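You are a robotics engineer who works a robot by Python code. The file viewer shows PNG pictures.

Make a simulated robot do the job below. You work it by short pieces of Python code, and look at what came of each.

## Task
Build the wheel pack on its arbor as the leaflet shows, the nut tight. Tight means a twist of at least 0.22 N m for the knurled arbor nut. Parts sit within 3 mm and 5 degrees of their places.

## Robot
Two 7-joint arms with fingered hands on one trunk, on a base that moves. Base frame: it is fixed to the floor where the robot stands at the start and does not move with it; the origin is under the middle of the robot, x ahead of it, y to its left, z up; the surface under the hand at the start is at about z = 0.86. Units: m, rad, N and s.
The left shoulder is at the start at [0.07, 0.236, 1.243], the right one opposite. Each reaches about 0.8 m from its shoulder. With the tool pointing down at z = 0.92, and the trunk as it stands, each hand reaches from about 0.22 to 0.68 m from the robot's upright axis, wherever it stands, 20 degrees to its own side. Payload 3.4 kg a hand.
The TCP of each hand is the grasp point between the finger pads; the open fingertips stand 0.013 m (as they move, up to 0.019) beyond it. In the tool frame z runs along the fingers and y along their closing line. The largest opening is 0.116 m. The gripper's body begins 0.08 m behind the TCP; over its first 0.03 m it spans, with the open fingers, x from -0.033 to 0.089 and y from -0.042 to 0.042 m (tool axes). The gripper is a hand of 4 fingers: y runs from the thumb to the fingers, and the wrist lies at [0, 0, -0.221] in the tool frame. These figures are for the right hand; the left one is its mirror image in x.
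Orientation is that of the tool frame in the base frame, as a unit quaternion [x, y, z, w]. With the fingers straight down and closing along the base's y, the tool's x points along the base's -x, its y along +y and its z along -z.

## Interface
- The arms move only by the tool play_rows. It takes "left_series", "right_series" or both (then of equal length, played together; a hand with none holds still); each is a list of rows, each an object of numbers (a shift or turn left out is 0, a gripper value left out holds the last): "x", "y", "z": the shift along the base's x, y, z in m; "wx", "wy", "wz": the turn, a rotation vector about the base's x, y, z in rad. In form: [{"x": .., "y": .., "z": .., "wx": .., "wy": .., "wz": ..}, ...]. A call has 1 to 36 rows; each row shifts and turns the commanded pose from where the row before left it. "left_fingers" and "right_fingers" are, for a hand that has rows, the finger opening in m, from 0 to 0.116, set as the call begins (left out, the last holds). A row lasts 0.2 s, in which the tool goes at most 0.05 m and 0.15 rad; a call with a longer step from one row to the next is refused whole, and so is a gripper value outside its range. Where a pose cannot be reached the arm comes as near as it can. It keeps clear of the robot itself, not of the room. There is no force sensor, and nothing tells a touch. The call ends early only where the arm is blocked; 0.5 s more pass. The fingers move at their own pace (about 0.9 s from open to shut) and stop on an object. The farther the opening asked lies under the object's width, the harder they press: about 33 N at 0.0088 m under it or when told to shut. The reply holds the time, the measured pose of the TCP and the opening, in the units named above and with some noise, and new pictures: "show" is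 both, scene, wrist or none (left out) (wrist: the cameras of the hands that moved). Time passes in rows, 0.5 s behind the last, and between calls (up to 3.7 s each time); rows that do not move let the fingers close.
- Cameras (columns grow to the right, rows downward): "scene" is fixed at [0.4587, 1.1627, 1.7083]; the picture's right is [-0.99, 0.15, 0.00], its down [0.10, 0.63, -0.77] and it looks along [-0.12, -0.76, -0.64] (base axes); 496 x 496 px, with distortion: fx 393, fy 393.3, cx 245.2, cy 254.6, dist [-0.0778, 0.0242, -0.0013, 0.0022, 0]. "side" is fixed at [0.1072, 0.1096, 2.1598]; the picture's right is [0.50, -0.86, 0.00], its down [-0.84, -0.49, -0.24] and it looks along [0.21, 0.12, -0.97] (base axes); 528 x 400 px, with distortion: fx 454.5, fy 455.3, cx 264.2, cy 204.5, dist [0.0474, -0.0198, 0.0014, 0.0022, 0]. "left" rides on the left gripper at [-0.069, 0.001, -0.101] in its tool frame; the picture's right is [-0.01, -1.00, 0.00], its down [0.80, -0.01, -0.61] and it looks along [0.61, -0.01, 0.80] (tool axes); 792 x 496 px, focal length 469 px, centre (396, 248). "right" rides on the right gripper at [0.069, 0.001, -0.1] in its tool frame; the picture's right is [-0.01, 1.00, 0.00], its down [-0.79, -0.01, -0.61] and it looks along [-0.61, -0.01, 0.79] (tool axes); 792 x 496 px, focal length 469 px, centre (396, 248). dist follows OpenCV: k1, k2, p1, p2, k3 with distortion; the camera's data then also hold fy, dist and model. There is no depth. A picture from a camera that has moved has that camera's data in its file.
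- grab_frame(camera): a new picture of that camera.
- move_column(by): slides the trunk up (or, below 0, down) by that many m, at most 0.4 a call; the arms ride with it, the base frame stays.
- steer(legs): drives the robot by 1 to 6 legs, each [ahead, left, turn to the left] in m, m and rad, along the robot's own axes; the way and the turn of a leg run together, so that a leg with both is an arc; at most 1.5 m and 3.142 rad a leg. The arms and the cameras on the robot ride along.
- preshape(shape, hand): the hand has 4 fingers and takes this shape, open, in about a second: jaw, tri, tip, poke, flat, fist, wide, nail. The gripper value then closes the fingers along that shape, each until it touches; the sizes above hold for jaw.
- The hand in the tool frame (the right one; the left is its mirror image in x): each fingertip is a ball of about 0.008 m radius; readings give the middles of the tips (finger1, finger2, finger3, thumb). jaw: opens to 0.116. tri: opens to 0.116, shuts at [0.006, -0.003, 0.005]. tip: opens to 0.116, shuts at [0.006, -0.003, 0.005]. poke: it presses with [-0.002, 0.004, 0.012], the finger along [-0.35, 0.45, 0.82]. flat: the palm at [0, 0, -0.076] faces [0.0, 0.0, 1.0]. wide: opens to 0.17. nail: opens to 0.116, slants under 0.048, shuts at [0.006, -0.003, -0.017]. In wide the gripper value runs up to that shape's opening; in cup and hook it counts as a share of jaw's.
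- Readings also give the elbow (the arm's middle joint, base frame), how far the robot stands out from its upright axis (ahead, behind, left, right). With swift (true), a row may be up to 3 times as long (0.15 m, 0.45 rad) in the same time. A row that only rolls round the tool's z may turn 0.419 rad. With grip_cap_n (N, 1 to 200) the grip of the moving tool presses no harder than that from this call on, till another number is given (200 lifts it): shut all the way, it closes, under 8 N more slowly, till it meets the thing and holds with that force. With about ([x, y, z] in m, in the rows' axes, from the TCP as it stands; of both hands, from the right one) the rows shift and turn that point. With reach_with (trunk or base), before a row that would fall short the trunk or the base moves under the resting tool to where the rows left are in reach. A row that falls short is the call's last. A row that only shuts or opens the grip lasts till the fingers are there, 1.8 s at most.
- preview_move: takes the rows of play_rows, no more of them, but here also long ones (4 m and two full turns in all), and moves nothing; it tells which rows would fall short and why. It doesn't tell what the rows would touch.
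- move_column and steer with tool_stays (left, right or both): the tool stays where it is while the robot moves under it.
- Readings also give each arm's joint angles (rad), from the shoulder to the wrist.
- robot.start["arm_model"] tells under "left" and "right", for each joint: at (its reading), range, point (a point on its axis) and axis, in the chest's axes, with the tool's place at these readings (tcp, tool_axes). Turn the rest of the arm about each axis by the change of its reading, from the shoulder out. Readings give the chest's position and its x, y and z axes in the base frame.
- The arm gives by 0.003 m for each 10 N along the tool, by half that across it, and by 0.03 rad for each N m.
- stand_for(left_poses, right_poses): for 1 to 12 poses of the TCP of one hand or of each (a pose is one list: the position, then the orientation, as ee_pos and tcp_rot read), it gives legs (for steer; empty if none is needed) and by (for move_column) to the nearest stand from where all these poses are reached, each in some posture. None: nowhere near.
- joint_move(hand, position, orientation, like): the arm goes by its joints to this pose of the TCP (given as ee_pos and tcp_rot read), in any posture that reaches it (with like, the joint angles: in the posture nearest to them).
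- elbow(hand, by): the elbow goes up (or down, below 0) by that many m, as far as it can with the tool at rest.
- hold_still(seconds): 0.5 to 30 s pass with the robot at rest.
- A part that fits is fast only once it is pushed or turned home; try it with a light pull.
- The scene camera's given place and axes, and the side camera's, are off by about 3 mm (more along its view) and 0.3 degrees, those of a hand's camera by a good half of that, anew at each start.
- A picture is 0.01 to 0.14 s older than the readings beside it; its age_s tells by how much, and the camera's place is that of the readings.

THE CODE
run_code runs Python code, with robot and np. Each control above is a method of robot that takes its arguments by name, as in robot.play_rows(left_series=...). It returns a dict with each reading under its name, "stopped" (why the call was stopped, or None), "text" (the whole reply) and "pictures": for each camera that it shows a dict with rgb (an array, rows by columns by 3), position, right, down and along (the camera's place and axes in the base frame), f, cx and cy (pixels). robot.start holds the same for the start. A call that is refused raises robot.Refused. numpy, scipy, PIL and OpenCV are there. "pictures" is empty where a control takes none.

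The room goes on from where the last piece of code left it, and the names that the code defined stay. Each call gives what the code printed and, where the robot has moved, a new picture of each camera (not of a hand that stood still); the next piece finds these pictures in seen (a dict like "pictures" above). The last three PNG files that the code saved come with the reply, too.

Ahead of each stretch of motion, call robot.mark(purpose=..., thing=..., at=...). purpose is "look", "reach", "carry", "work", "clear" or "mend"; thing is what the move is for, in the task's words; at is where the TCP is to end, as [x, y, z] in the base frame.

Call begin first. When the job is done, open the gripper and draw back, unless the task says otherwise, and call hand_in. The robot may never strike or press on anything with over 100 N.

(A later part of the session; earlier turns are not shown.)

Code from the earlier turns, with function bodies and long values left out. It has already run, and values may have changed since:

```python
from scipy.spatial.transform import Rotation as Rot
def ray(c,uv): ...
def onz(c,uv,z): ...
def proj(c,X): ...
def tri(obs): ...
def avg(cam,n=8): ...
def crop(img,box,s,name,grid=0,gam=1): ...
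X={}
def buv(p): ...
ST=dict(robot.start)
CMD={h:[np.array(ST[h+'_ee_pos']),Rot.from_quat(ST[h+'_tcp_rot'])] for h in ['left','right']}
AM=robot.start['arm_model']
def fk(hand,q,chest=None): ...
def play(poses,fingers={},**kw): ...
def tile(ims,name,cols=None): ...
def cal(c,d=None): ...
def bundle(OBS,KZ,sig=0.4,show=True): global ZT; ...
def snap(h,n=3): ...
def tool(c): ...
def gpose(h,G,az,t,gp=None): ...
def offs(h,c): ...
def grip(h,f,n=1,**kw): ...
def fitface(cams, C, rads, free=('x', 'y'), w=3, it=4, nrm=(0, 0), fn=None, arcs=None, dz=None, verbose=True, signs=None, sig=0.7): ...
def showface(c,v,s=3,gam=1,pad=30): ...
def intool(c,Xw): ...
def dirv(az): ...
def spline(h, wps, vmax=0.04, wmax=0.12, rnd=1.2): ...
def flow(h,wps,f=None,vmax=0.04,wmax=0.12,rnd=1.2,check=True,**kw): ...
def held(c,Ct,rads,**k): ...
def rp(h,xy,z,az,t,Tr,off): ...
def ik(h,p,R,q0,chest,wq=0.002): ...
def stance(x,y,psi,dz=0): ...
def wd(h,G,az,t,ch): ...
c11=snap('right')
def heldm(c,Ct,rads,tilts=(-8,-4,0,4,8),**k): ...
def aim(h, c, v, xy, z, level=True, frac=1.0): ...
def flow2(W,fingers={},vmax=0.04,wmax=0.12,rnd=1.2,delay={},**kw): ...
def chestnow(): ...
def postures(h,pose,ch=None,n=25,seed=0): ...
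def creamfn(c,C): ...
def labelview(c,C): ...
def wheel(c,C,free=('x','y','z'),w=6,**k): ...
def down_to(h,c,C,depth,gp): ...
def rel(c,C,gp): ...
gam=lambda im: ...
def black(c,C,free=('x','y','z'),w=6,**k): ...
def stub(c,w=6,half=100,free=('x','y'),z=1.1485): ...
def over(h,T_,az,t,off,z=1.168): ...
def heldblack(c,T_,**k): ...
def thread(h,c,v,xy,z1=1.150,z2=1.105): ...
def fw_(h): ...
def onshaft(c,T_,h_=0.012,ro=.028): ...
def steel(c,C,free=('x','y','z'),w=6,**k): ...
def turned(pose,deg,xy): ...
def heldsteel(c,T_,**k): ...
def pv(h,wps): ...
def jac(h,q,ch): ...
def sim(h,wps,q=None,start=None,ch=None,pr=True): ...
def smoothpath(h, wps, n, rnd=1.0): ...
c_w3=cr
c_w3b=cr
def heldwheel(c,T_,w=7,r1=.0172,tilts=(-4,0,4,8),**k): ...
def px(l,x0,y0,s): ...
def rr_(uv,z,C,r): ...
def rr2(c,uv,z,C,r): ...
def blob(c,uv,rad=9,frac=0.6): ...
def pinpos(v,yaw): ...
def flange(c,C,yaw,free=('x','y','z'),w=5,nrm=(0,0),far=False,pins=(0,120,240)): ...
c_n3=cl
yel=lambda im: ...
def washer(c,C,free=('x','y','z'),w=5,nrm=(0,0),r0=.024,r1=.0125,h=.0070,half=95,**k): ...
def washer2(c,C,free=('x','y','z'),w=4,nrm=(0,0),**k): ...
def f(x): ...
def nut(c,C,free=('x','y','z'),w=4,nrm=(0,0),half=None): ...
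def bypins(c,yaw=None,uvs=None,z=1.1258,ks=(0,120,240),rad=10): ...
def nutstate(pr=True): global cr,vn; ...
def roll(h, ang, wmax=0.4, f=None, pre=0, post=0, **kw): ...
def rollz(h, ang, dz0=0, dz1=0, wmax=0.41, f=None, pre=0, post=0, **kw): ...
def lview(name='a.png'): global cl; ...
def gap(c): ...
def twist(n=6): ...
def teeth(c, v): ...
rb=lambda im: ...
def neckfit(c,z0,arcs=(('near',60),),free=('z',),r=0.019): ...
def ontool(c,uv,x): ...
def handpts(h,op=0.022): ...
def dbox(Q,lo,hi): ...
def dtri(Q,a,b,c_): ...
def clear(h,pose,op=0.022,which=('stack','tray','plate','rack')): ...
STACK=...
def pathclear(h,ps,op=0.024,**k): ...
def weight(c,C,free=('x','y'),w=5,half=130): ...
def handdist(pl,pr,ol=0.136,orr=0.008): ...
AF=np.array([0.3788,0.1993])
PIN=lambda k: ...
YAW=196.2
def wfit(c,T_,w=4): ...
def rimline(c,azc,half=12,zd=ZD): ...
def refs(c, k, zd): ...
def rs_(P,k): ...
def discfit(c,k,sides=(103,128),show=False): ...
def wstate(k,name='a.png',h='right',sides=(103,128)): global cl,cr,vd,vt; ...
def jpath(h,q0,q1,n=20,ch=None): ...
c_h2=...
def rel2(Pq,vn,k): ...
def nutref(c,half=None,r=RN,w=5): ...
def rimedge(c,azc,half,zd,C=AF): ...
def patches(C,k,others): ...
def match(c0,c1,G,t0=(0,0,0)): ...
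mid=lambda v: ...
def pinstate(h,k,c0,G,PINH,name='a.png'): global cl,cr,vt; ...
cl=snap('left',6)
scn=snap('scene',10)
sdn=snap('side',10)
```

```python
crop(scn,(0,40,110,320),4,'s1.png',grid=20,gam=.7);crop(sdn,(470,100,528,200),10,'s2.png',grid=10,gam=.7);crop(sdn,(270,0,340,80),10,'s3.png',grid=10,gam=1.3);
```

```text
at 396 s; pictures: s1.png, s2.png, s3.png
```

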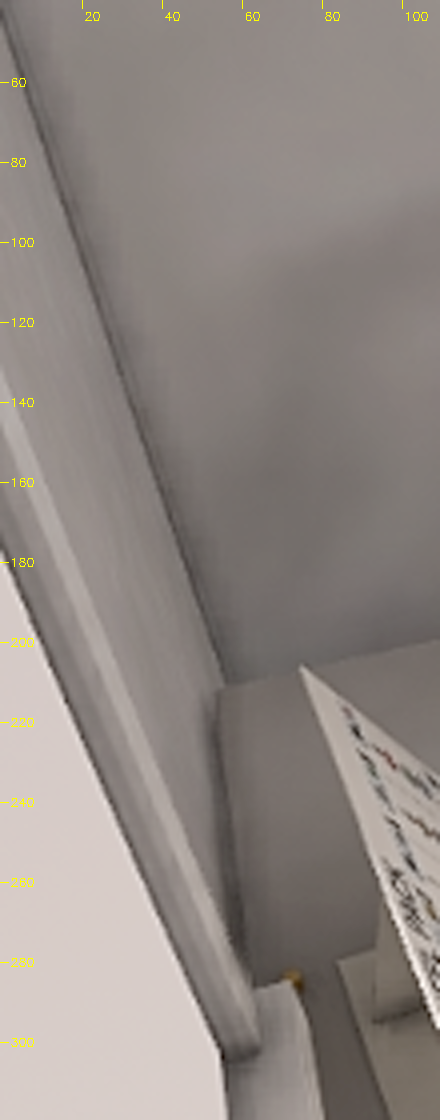

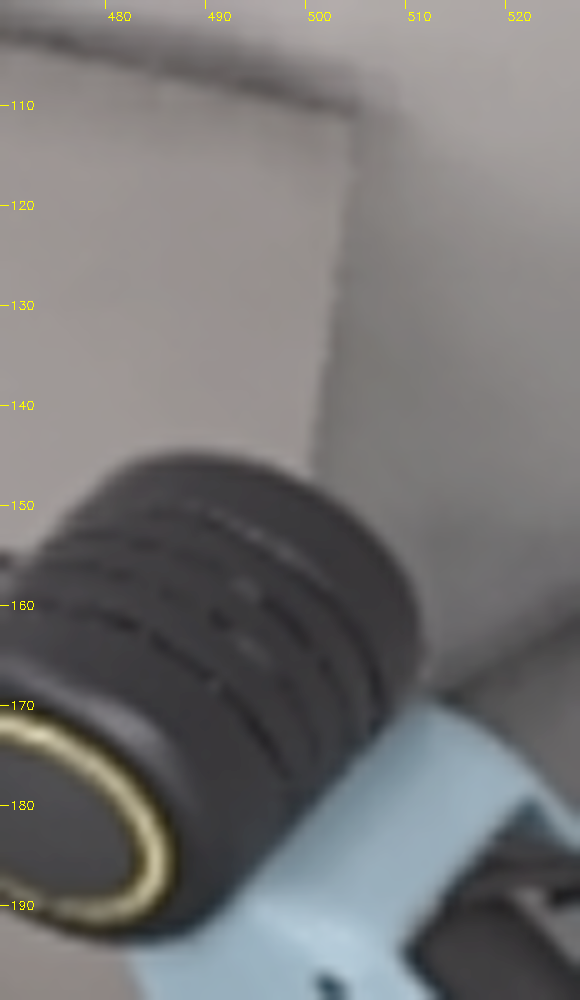

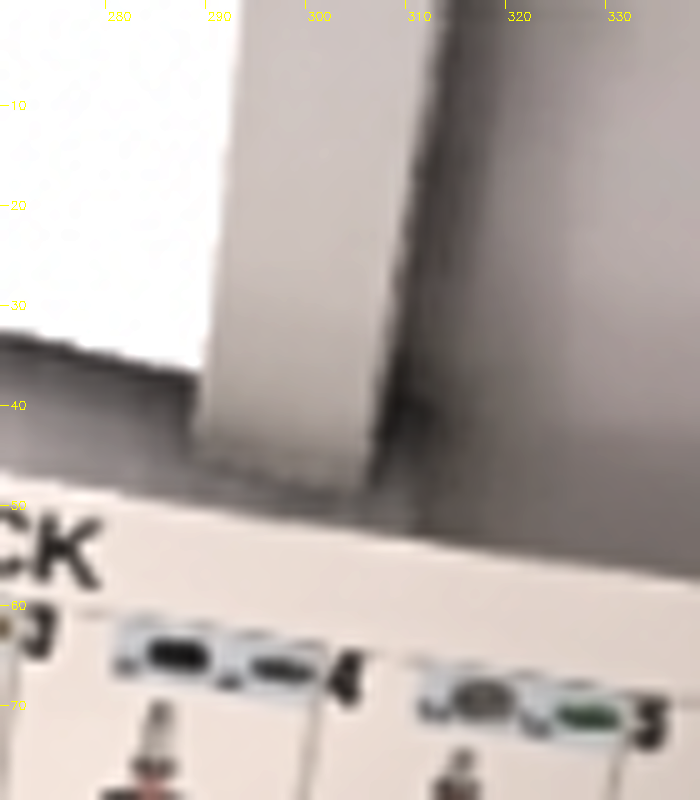

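```python
for nm,a,b in [('pane corner',(55,304),(289,37)),('frame front corner',(64.5,301),(288.5,45)),('bench corner',(54,211.5),(504.7,111))]:
    Q,e=tri([(scn,a),(sdn,b)]);print(nm,np.round(buv(Q),4),e)
def vline(obs):
    M=[];b=[]
    for c,uvs in obs:
        for uv in uvs:
            d=ray(c,uv)[0];n=np.array([-d[1],d[0]]);n/=np.linalg.norm(n);M.append(n);b.append(n@np.array(c['position'])[:2])
    x=np.linalg.lstsq(np.array(M),np.array(b),rcond=None)[0];return x,np.round((np.array(M)@x-b)*1e3,1)
x,e=vline([(scn,[(1.5,47),(24.5,115),(40,162),(55.5,208)]),(sdn,[(515,168.5),(527,160)])]);print('room corner',buv(np.r_[x,0]),e)
print('bench back edge (side)',buv(onz(sdn,np.array([(370,81.5),(440,97),(500,110.2)],float),0.86)))
for nm,p_ in [('leafTR',X['leafTR']),('leafBR',X['leafBR'])]:print(nm,buv(p_))
Q,e=tri([(scn,(74.7,205.7)),(sdn,(370.3,62.7))]);print('leaflet top right',buv(Q),e)
# the robot's column, from the hand cameras
tile([crop(c_h2,(590,80,792,380),3,None,grid=20,gam=.5),crop(c_n3,(560,250,700,470),4,None,grid=20,gam=.5),crop(scn,(260,150,400,360),4,None,grid=20,gam=.6)],'s1.png')
```

```text
pane corner [0.913  0.2023 1.0006] [array([0.1, 0. ]), array([ 0.1, -0.1])]
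frame front corner [0.8901 0.1978 0.9973] [array([0.3, 0.1]), array([ 0.1, -0.2])]
bench corner [ 0.9161 -0.4798  0.8657] [array([-0.3, -0.1]), array([-0.2,  0.3])]
room corner [ 0.9289 -0.7193  0.    ] [-0.3  1.3  0.1 -1.1  2.2 -2.2]
bench back edge (side) [[ 0.9178 -0.0664  0.86  ]
 [ 0.9191 -0.2859  0.86  ]
 [ 0.92   -0.4688  0.86  ]]
leafTR [ 0.8095 -0.0281  1.1252]
leafBR [ 0.658  -0.041   0.8701]
leaflet top right [ 0.8089 -0.0274  1.1264] [array([0.2, 0.1]), array([ 0.2, -0.3])]
at 396 s; pictures: s1.png
```

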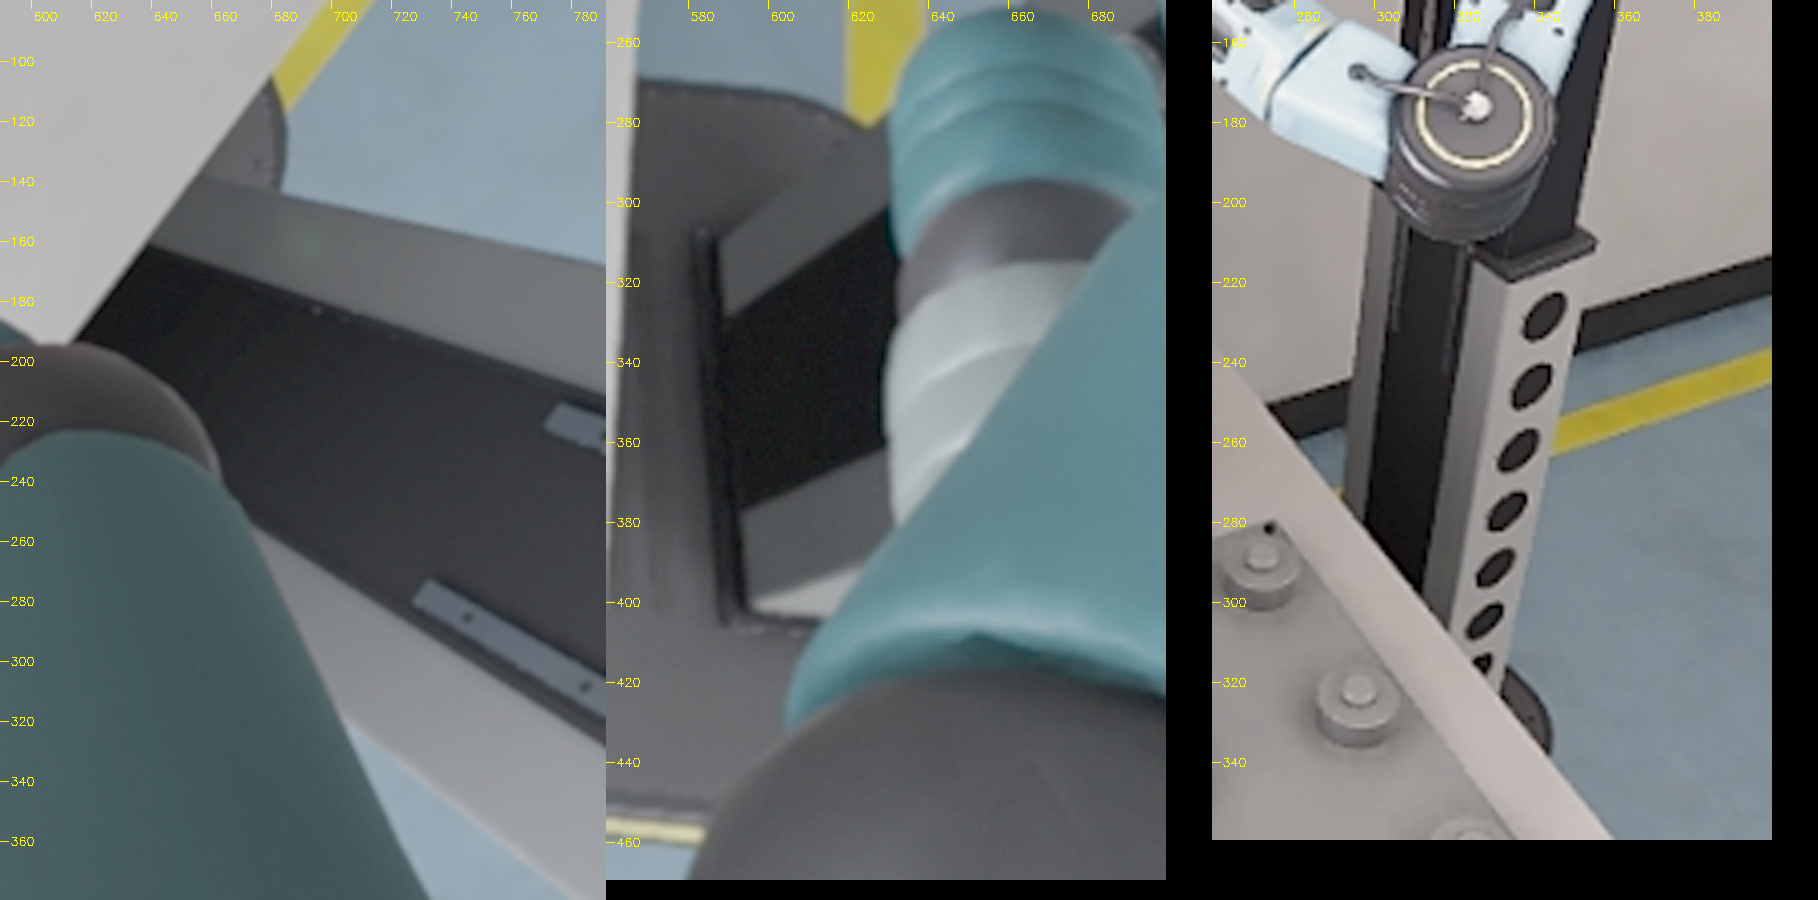

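```python
from PIL import Image
for cam in ['scene','side']:
    r=robot.grab_frame(camera=cam);p=r['pictures'][cam];Image.fromarray(p['rgb']).resize((p['rgb'].shape[1]*3,p['rgb'].shape[0]*3),Image.LANCZOS).save(cam+'_now.png')
print(robot.start['text'][:3000])
```

```text
t: 0.0
left_ee_pos: [0.3419, 0.466, 1.2478]
left_tcp_rot: [0.0, 1.0, 0.0, -0.001]
left_grip_width: 0.1159
left_shape: jaw
left_fingertips: [[-0.0194, 0.0666, 0.005], [0.0189, 0.0662, 0.005], [0.0188, -0.0665, 0.0047], [-0.0187, -0.066, 0.0045]]
left_joint angles: [0.367, 1.986, 0.04, 1.728, -1.096, 1.906, -1.401]
left_elbow: [0.0573, 0.486, 1.3549]
right_ee_pos: [0.4803, 0.0315, 1.2041]
right_tcp_rot: [0.0, 1.0, -0.001, 0.0]
right_grip_width: 0.1159
right_shape: jaw
right_fingertips: [[0.0192, 0.0664, 0.0049], [-0.0186, 0.0659, 0.0049], [-0.019, -0.0652, 0.0055], [0.0186, -0.066, 0.0047]]
right_joint angles: [1.73, -0.003, -1.154, 1.122, 1.534, -2.012, -0.421]
right_elbow: [0.3372, -0.2092, 1.2959]
trunk travel left (down, up): [-0.75, 0.19]
robot x, y, heading: [0.0019, 0.0004, -0.002]
stands out: [0.526, 0.263, 0.554, 0.296]
chest position: [0.0026, 0.0021, 1.2445]
chest axes: [[1.0, 0.0, -0.0023], [0.0, 1.0, -0.0018], [0.0023, 0.0018, 1.0]]
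at 396 s; pictures: scene_now.png, side_now.png
```

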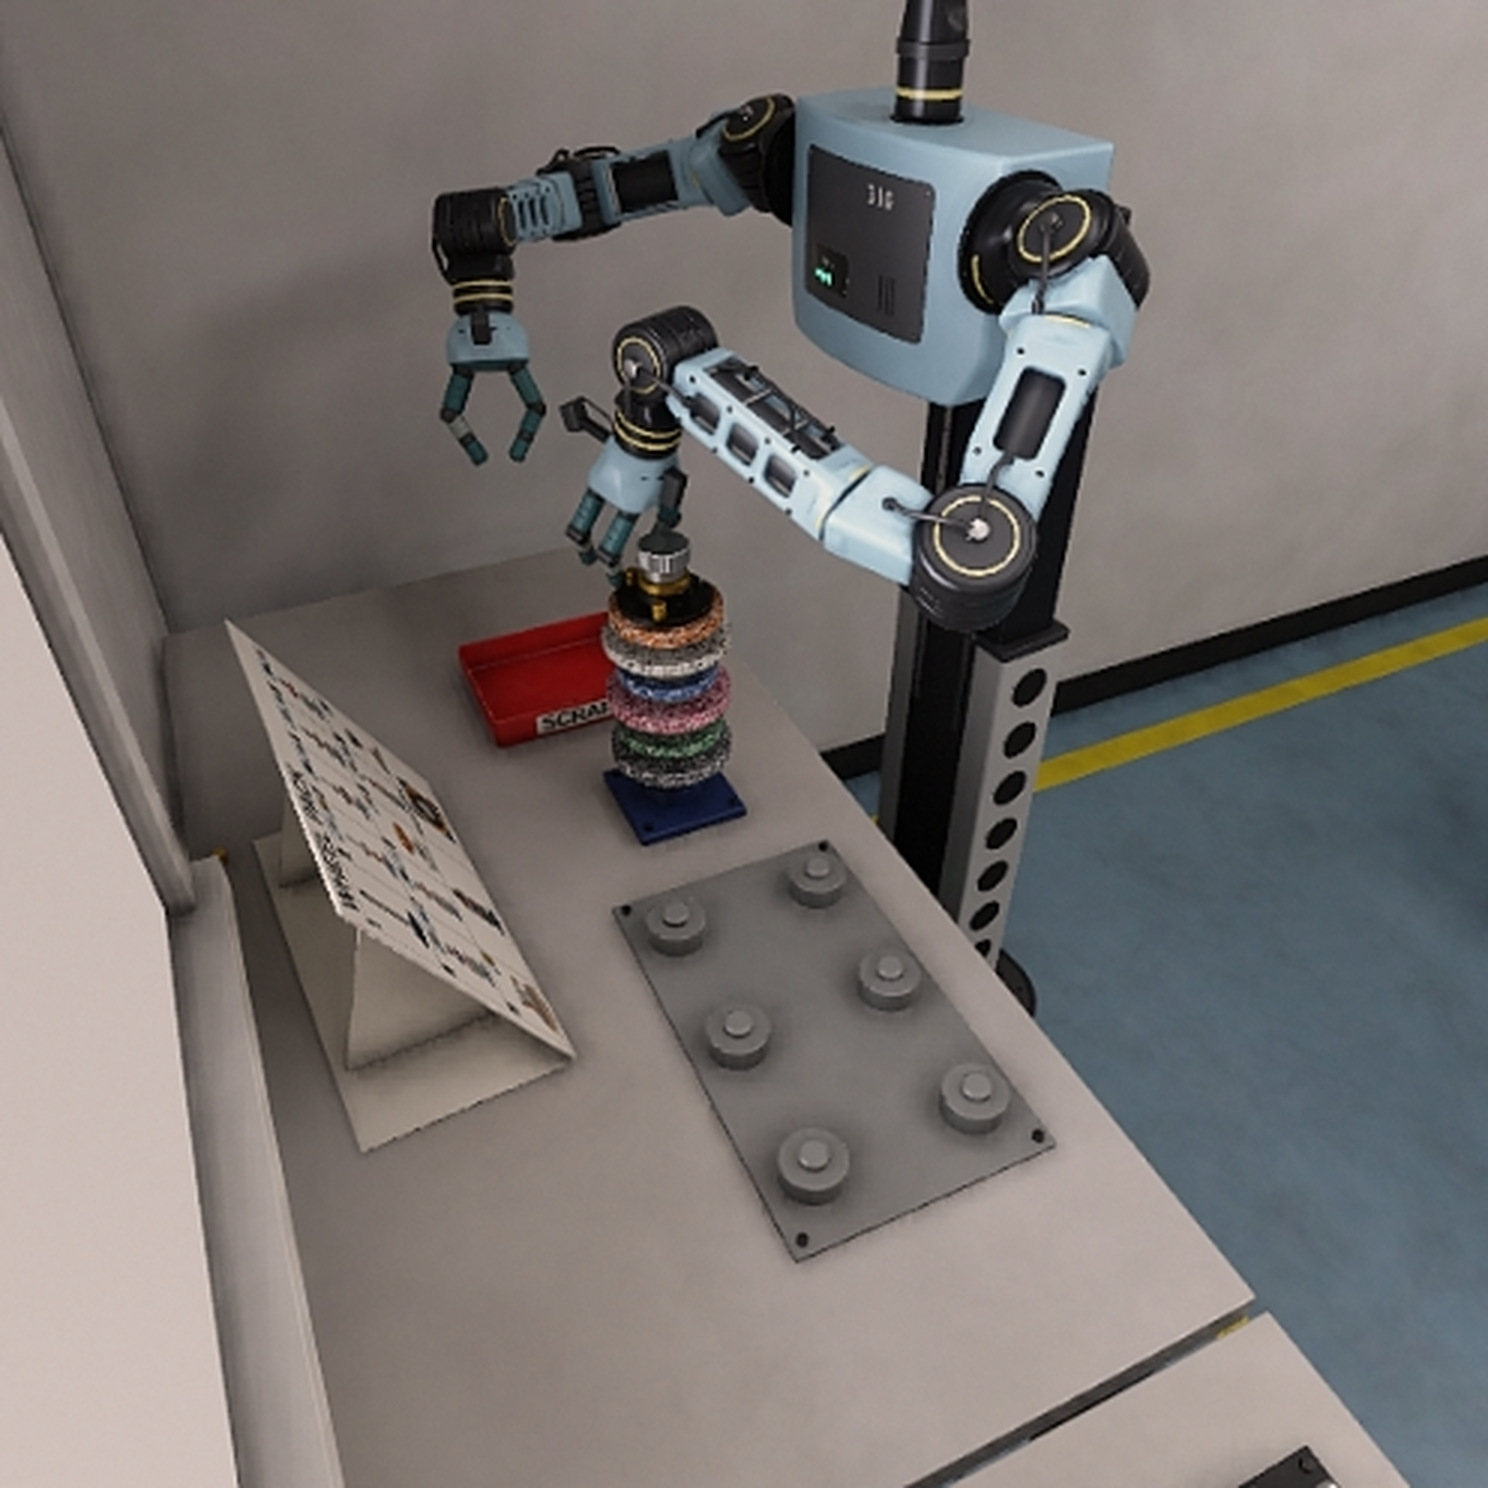

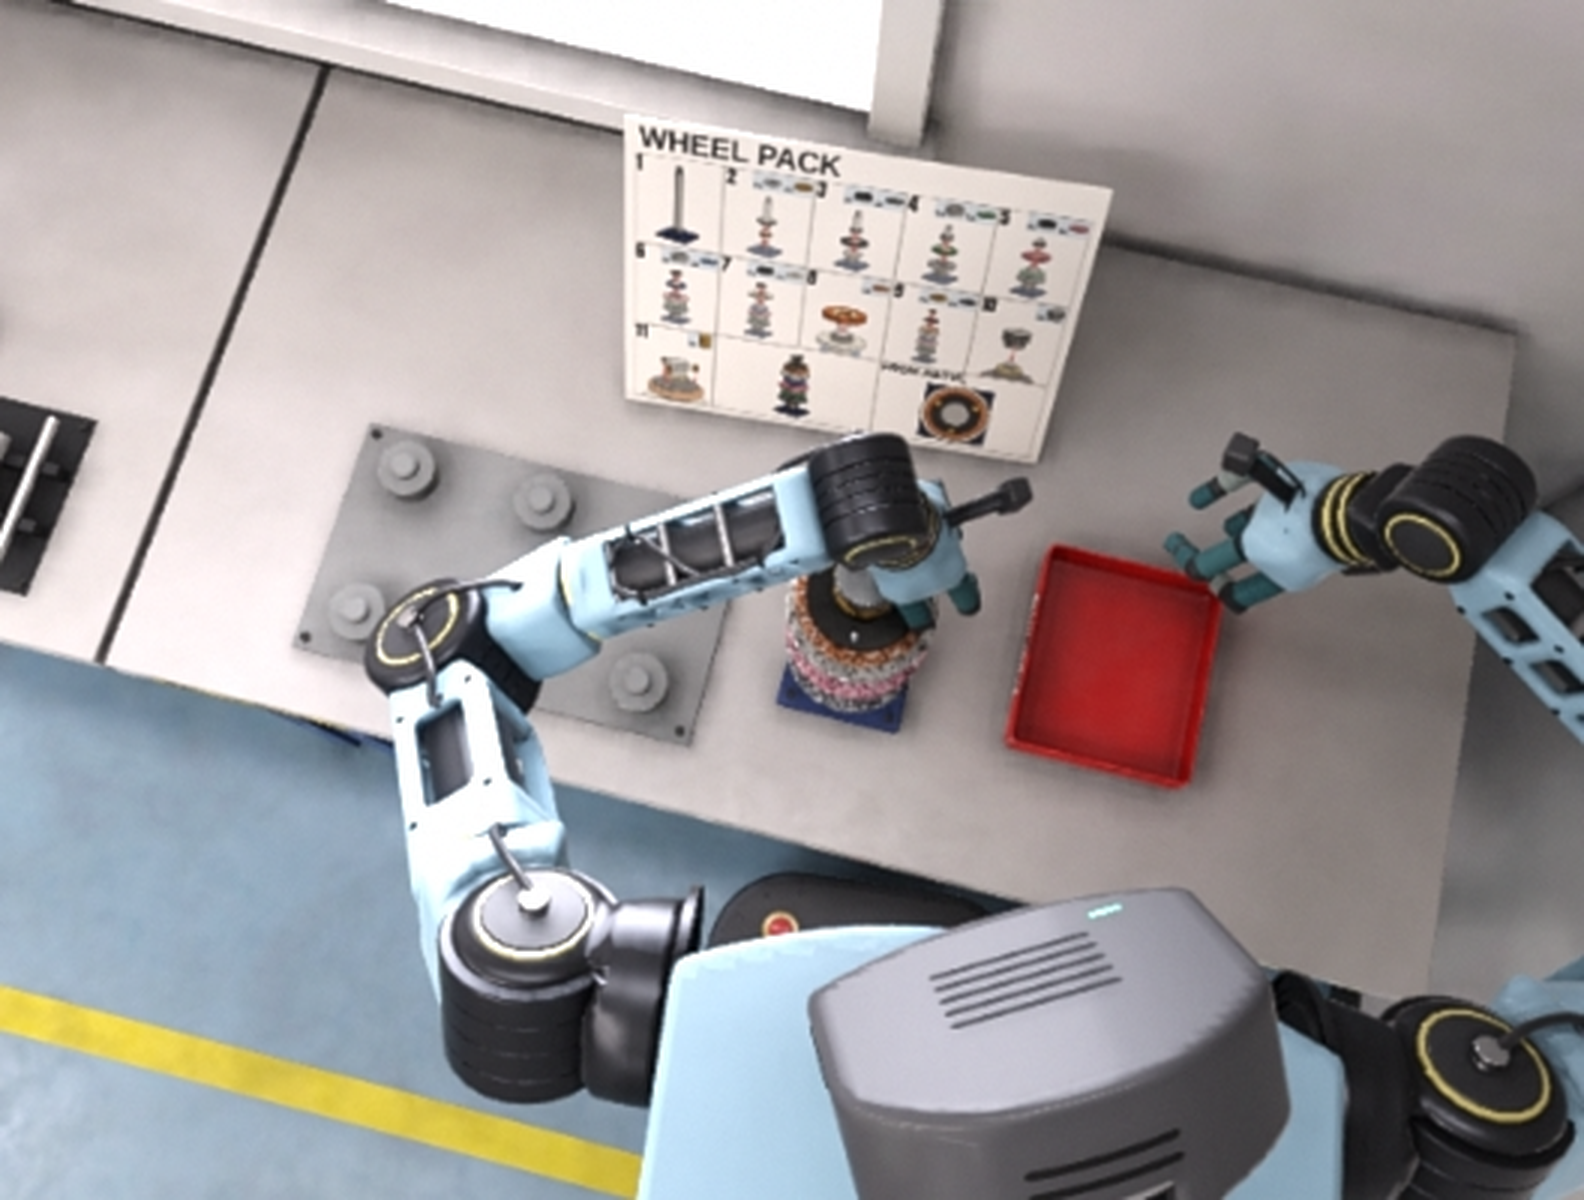

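```python
sdn=avg('side',6);sdn['name']='side';sdn=cal(sdn)
a=crop(sdn,(60,215,500,400),4,None,grid=20,gam=.55)
st_=robot.start['pictures']['side'];b=crop(st_,(60,215,500,400),4,None,grid=20,gam=.55)
tile([a,b],'a.png',1)
scn=avg('scene',6);scn['name']='scene';scn=cal(scn)
a=crop(scn,(250,180,400,380),5,None,grid=20,gam=.55);b=crop(robot.start['pictures']['scene'],(250,180,400,380),5,None,grid=20,gam=.55);tile([a,b],'b.png')
Image.fromarray(np.vstack([robot.start['pictures']['left']['rgb'],robot.start['pictures']['right']['rgb']])).save('c.png')
```

```text
at 396 s; pictures: a.png, b.png, c.png
```

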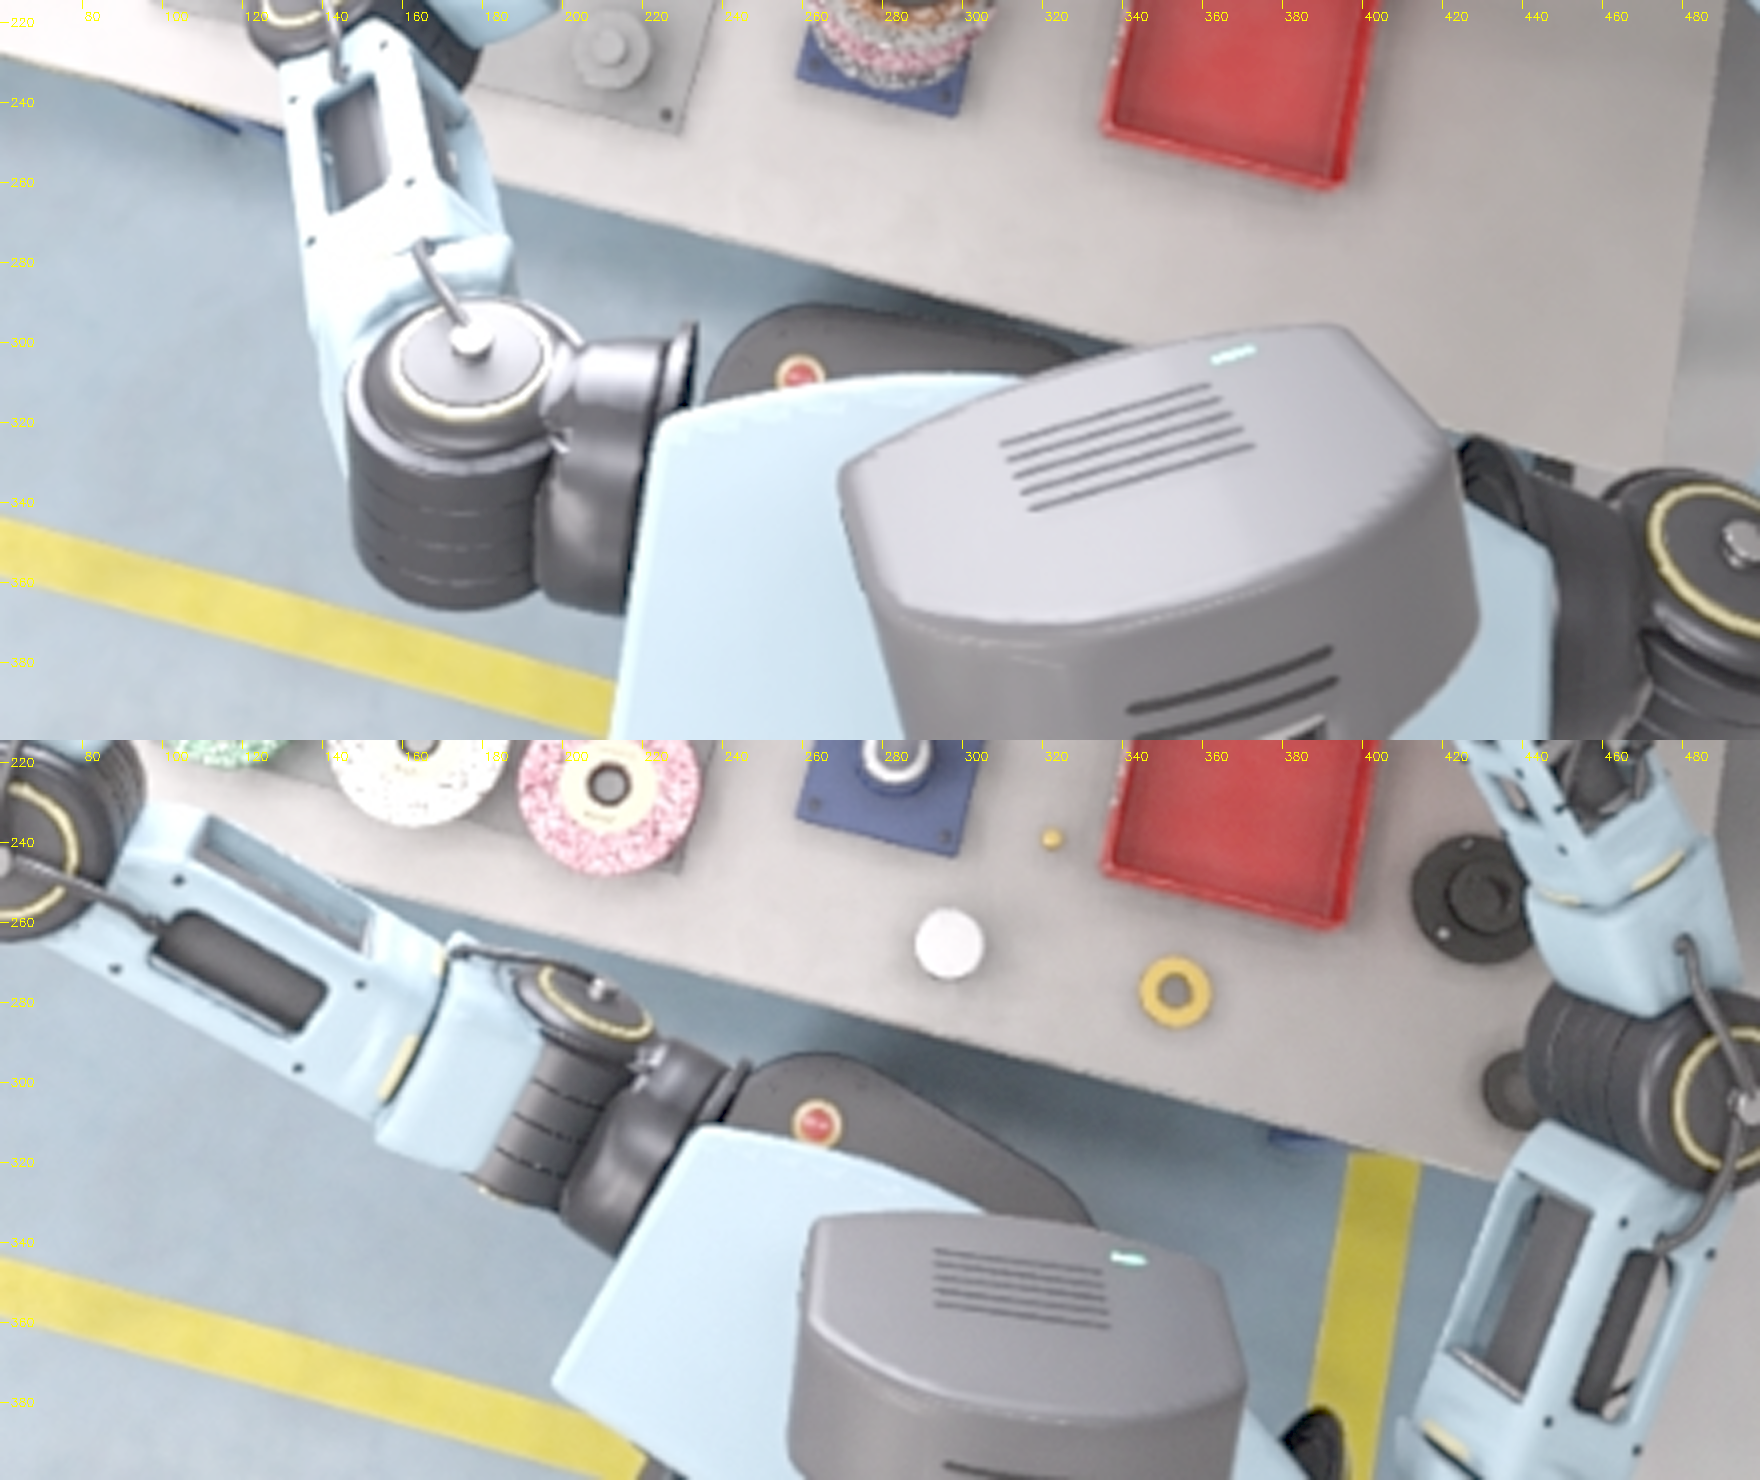

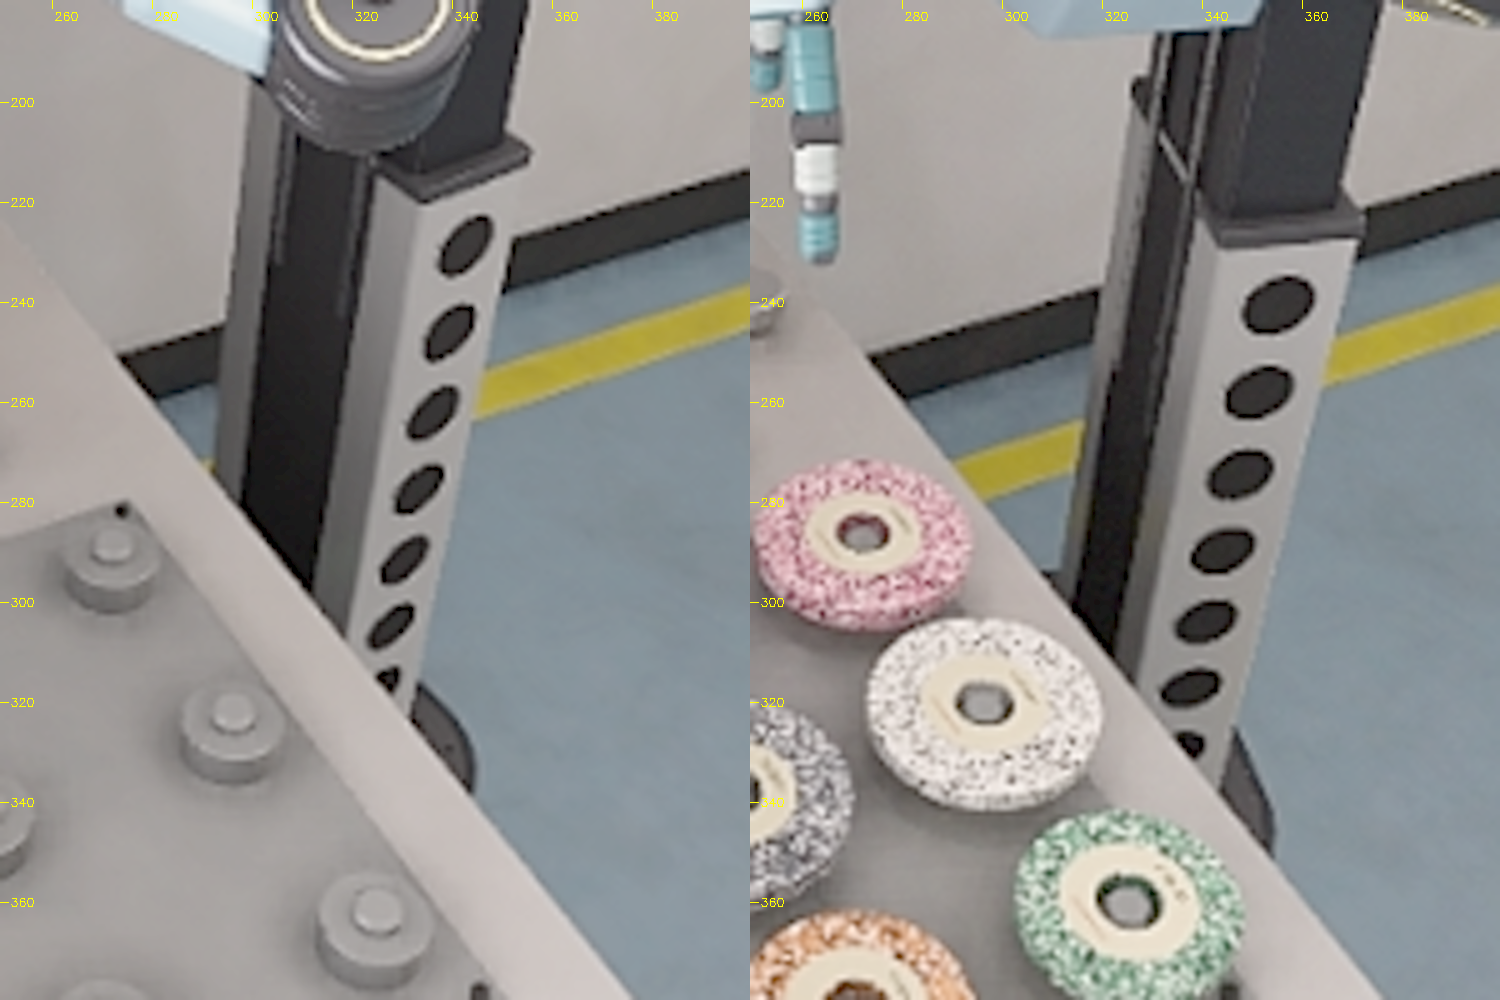

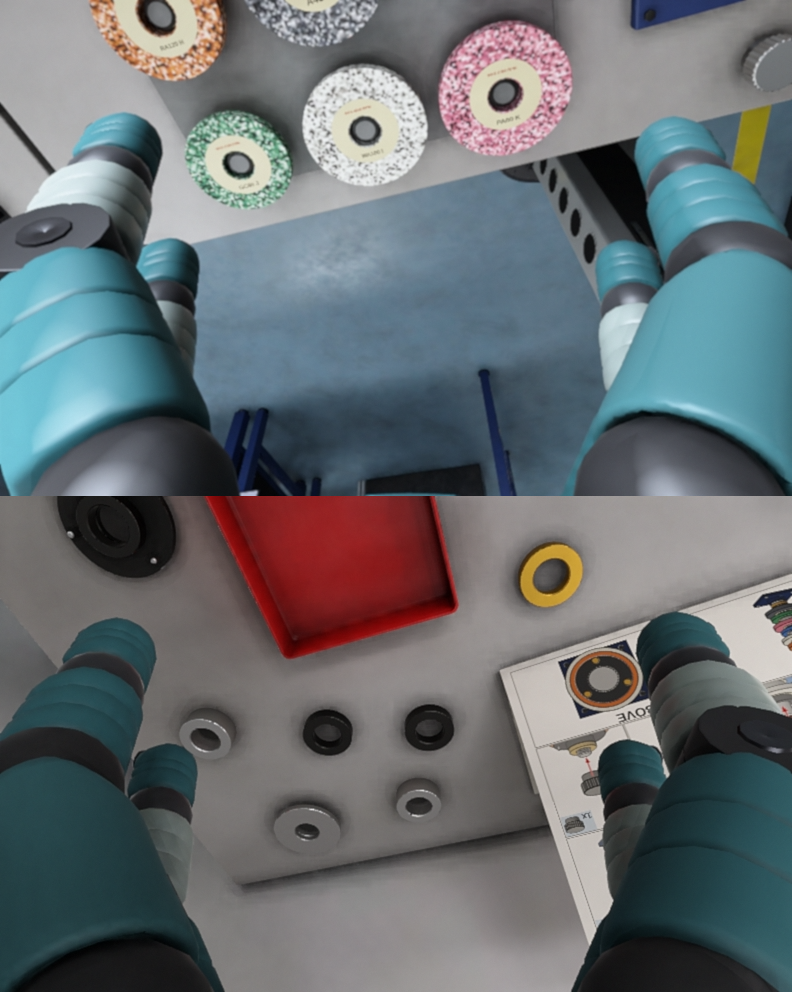

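```python
G3=np.array([0.855,0.229,0.869])
LA,LB=X['leafBR'],X['leafTR'];LC=LA+(X['leafBL']-LA)*0.5
def armclear(h,q,ch):
    t,M,P=fk(h,q,ch);wr,el=P[5],P[3]
    Q=np.array([wr]+[wr+(el-wr)*f for f in np.linspace(.15,1,10)]+[el+(P[1]-el)*f for f in np.linspace(0,1,8)]);r=np.array([.062]+[.045]*9+[.065]*2+[.05]*7)
    rad=np.linalg.norm(Q[:,:2]-AF,axis=1);U=buv(Q)
    return dict(leaf=round((dtri(Q,LA,LB,LC)-r).min()*1e3),stack=round(min((dbox(np.c_[rad,Q[:,2]],[-1,z0],[r_,z1])-r).min() for r_,z0,z1 in STACK)*1e3),tray=round((dbox(U,[0.374,-0.24,0.8],[0.573,-0.07,0.902])-r).min()*1e3),table=round((Q[:,2]-r-0.86)[U[:,0]>0.17].min()*1e3) if (U[:,0]>0.17).any() else 999)
for ph in (25,30,35,40,45):
    for t in (55,60,65,70):
        P=gpose('right',G3,15.6+ph,t);wr=P[0]+P[1].apply([0,0,-.221]);H=handpts('right',.02);Q=P[0]+P[1].apply(H[:,:3])
        print(ph,t,{k:float(v) for k,v in clear('right',P,0.020,which=('leaf','wall')).items()},'wrist',np.round(buv(wr),3),'wrist-leaf %.0f'%((dtri(wr[None],LA,LB,LC)[0]-.062)*1e3),'table %.1f'%((Q[:,2]-H[:,3]-.86).min()*1e3))
for nm in ('c_w3','c_w3b'):
    c=globals()[nm];print(nm,np.round(c['position'],3),proj(c,G3))
tile([crop(c,np.r_[proj(c,G3)-[90,70],proj(c,G3)+[90,70]],5,None,grid=20,gam=.6) for c in (c_w3,c_w3b)],'a.png')
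```

```text
25 55 {'leaf': -0.3, 'wall': -2.9} wrist [ 0.727 -0.083  1.014] wrist-leaf -11 table 0.5
25 60 {'leaf': 2.1, 'wall': -0.4} wrist [ 0.716 -0.088  0.998] wrist-leaf -7 table 0.5
25 65 {'leaf': 4.8, 'wall': 2.3} wrist [ 0.707 -0.093  0.982] wrist-leaf -3 table 0.5
25 70 {'leaf': 7.8, 'wall': 5.0} wrist [ 0.699 -0.096  0.964] wrist-leaf -1 table 0.5
30 55 {'leaf': 11.7, 'wall': -3.5} wrist [ 0.734 -0.096  1.014] wrist-leaf 1 table 0.5
30 60 {'leaf': 15.1, 'wall': -1.0} wrist [ 0.724 -0.102  0.998] wrist-leaf 6 table 0.5
30 65 {'leaf': 18.7, 'wall': 1.5} wrist [ 0.715 -0.108  0.982] wrist-leaf 11 table 0.5
30 70 {'leaf': 22.2, 'wall': 4.2} wrist [ 0.707 -0.112  0.964] wrist-leaf 14 table 0.5
35 55 {'leaf': 23.8, 'wall': -3.8} wrist [ 0.742 -0.109  1.014] wrist-leaf 14 table 0.5
35 60 {'leaf': 28.0, 'wall': -1.5} wrist [ 0.733 -0.116  0.998] wrist-leaf 20 table 0.5
35 65 {'leaf': 32.3, 'wall': 0.9} wrist [ 0.724 -0.122  0.982] wrist-leaf 25 table 0.5
35 70 {'leaf': 36.6, 'wall': 3.4} wrist [ 0.716 -0.127  0.964] wrist-leaf 29 table 0.5
40 55 {'leaf': 35.7, 'wall': -3.9} wrist [ 0.752 -0.121  1.014] wrist-leaf 26 table 0.5
40 60 {'leaf': 40.7, 'wall': -1.7} wrist [ 0.742 -0.129  0.998] wrist-leaf 33 table 0.5
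40 65 {'leaf': 45.1, 'wall': 0.5} wrist [ 0.734 -0.136  0.982] wrist-leaf 39 table 0.5
40 70 {'leaf': 49.4, 'wall': 2.9} wrist [ 0.727 -0.142  0.964] wrist-leaf 44 table 0.5
45 55 {'leaf': 47.4, 'wall': -3.7} wrist [ 0.762 -0.133  1.014] wrist-leaf 38 table 0.5
45 60 {'leaf': 52.3, 'wall': -1.7} wrist [ 0.753 -0.141  0.998] wrist-leaf 46 table 0.5
45 65 {'leaf': 57.1, 'wall': 0.3} wrist [ 0.746 -0.149  0.982] wrist-leaf 53 table 0.5
45 70 {'leaf': 61.9, 'wall': 2.5} wrist [ 0.74  -0.155  0.964] wrist-leaf 59 table 0.5
c_w3 [0.78  0.038 1.037] [ 66.6686 121.2601]
c_w3b [0.781 0.037 1.   ] [ 3.0014 58.5482]
at 396 s; pictures: a.png
```

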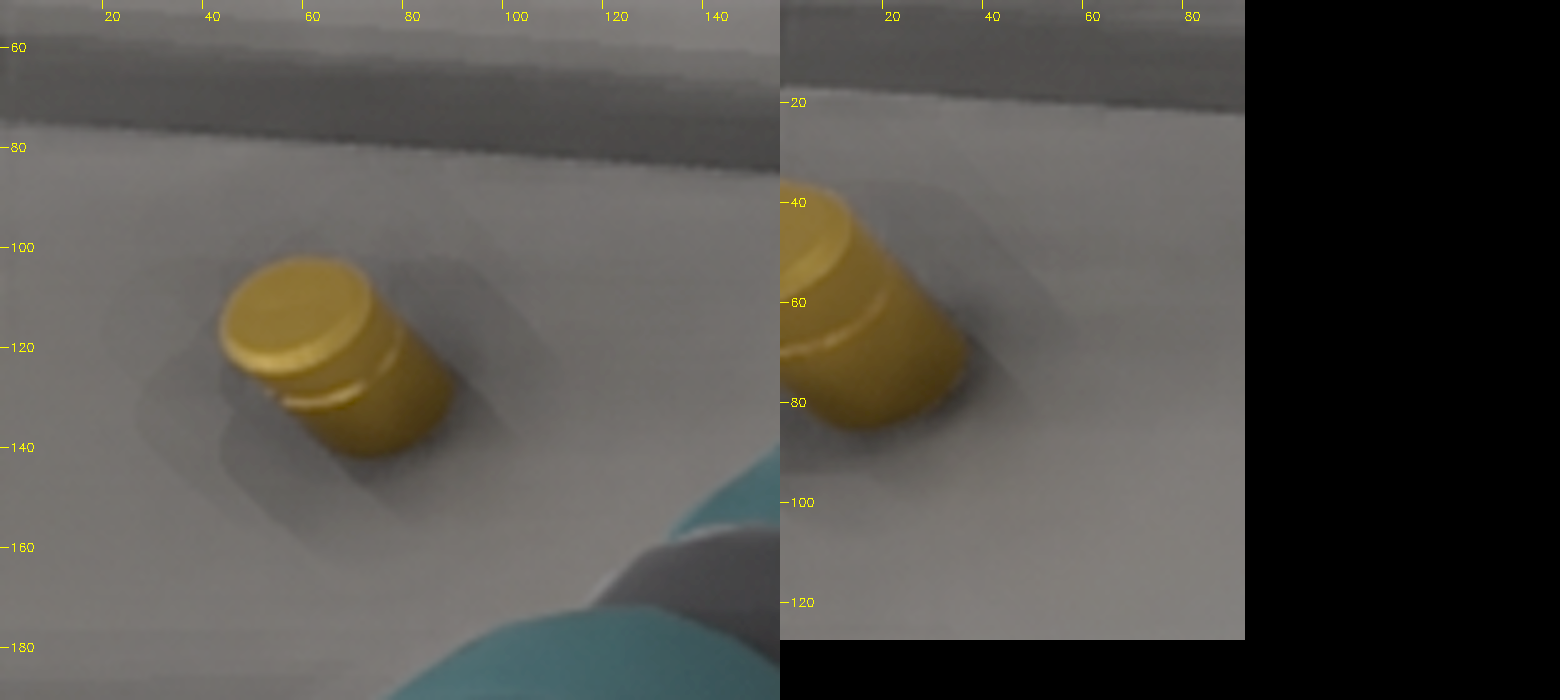

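```python
import itertools,io,contextlib
def chest_at(fwd,left,turn,z):
    x,y,hd=ST['robot x, y, heading'];cp,cR=chestnow();b0=np.array([x,y,0]);Rz=Rot.from_rotvec([0,0,np.radians(turn)])
    b1=b0+fwd*dirv(np.degrees(hd))+left*dirv(np.degrees(hd)+90);p=b1+Rz.apply(cp-b0);p[2]=z;return (p,Rz.as_matrix()@cR)
AZ3,T3=15.6+37,67
PICK=gpose('right',G3,AZ3,T3)
PINP=gpose('right',np.r_[PIN(0)[:2],1.128],YAW,20);PINO=gpose('right',np.r_[PIN(0)[:2],1.165],YAW,20)
lo,hi=np.array(AM['right']['range']).T
def best(pose,ch,q0):
    q,e=ik('right',*pose,np.array(q0,float),ch,wq=3e-4);return q,e
for fwd,turn,z in [(0.10,0,1.20),(0.12,0,1.24),(0.10,10,1.24),(0.06,20,1.24),(0.08,20,1.28),(0.0,35,1.2),(0.04,30,1.26),(0.10,20,1.31),(0.12,25,1.36)]:
    ch=chest_at(fwd,0,turn,z);q,e=best(PICK,ch,[1.0,.3,-.5,.5,1.2,-.3,.5]);P=fk('right',q,ch)[2]
    q2,e2=best(PINO,ch,[1.2,1.3,-1.0,2.0,1.2,-1.7,-.3]);P2=fk('right',q2,ch)[2]
    print(fwd,turn,z,'sh',np.round(buv(P[1]),2),'d %.3f'%np.linalg.norm(P[5]-P[1]),'e %.4f'%e,np.round(q,2),'| pin d %.3f e %.4f'%(np.linalg.norm(P2[5]-P2[1]),e2),np.round(q2,2),'elb z %.2f'%P2[3][2],armclear('right',q2,ch)['stack'])
print(robot.stand_for(right_poses=[list(PICK[0])+list(PICK[1].as_quat()),list(PINP[0])+list(PINP[1].as_quat()),list(PINO[0])+list(PINO[1].as_quat())]))
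```

```text
0.1 0 1.2 sh [ 0.24 -0.26  1.2 ] d 0.548 e 0.0000 [ 0.78  0.15 -0.63  0.87  0.97 -0.37  1.08] | pin d 0.440 e 0.0000 [ 1.83 -0.03 -1.21  1.62  2.21 -1.78  0.38] elb z 1.28 146
0.12 0 1.24 sh [ 0.26 -0.25  1.24] d 0.548 e 0.0000 [ 0.69  0.14 -0.6   0.87  1.03 -0.31  0.96] | pin d 0.414 e 0.0000 [ 1.64 -0.06 -1.17  1.75  2.05 -1.79  0.49] elb z 1.27 144
0.1 10 1.24 sh [ 0.28 -0.24  1.24] d 0.529 e 0.0000 [ 0.53  0.28 -0.37  1.05  0.92 -0.37  1.02] | pin d 0.391 e 0.0000 [ 1.58  0.13 -1.12  1.86  2.04 -1.82  0.59] elb z 1.25 139
0.06 20 1.24 sh [ 0.27 -0.21  1.24] d 0.530 e 0.0000 [ 0.49  0.44 -0.25  1.03  1.06 -0.36  0.96] | pin d 0.375 e 0.0000 [ 1.55  0.38 -1.09  1.94  2.06 -1.84  0.6 ] elb z 1.25 136
0.08 20 1.28 sh [ 0.29 -0.21  1.28] d 0.535 e 0.0000 [ 0.44  0.45 -0.33  0.99  1.25 -0.25  0.81] | pin d 0.350 e 0.0000 [ 1.46  0.38 -1.13  2.05  1.97 -1.78  0.64] elb z 1.26 142
0.0 35 1.2 sh [ 0.25 -0.17  1.2 ] d 0.524 e 0.0000 [ 0.33  0.74 -0.05  1.08  1.23 -0.39  1.01] | pin d 0.369 e 0.0000 [ 1.61  0.76 -1.    1.97  2.19 -1.93  0.59] elb z 1.22 125
0.04 30 1.26 sh [ 0.28 -0.18  1.26] d 0.530 e 0.0000 [ 0.34  0.63 -0.19  1.04  1.34 -0.27  0.84] | pin d 0.339 e 0.0000 [ 1.48  0.65 -1.06  2.1   2.06 -1.81  0.63] elb z 1.25 138
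0.1 20 1.31 sh [ 0.31 -0.21  1.31] d 0.537 e 0.0000 [ 0.38  0.43 -0.33  0.98  1.46 -0.19  0.59] | pin d 0.332 e 0.0000 [ 1.38  0.37 -1.16  2.12  1.88 -1.74  0.69] elb z 1.27 145
0.12 25 1.36 sh [ 0.35 -0.19  1.36] d 0.542 e 0.0000 [ 0.24  0.38 -0.12  0.92  1.96 -0.22 -0.05] | pin d 0.296 e 0.0000 [ 1.22  0.46 -1.2   2.27  1.72 -1.7   0.77] elb z 1.28 149
{'stopped': None, 'text': 'legs: [[0.15, 0.075, 0.0]]\nby: -0.3', 'legs': [[0.15, 0.075, 0.0]], 'by': -0.3, 'pictures': {}}
at 396 s; pictures: scene, side
```

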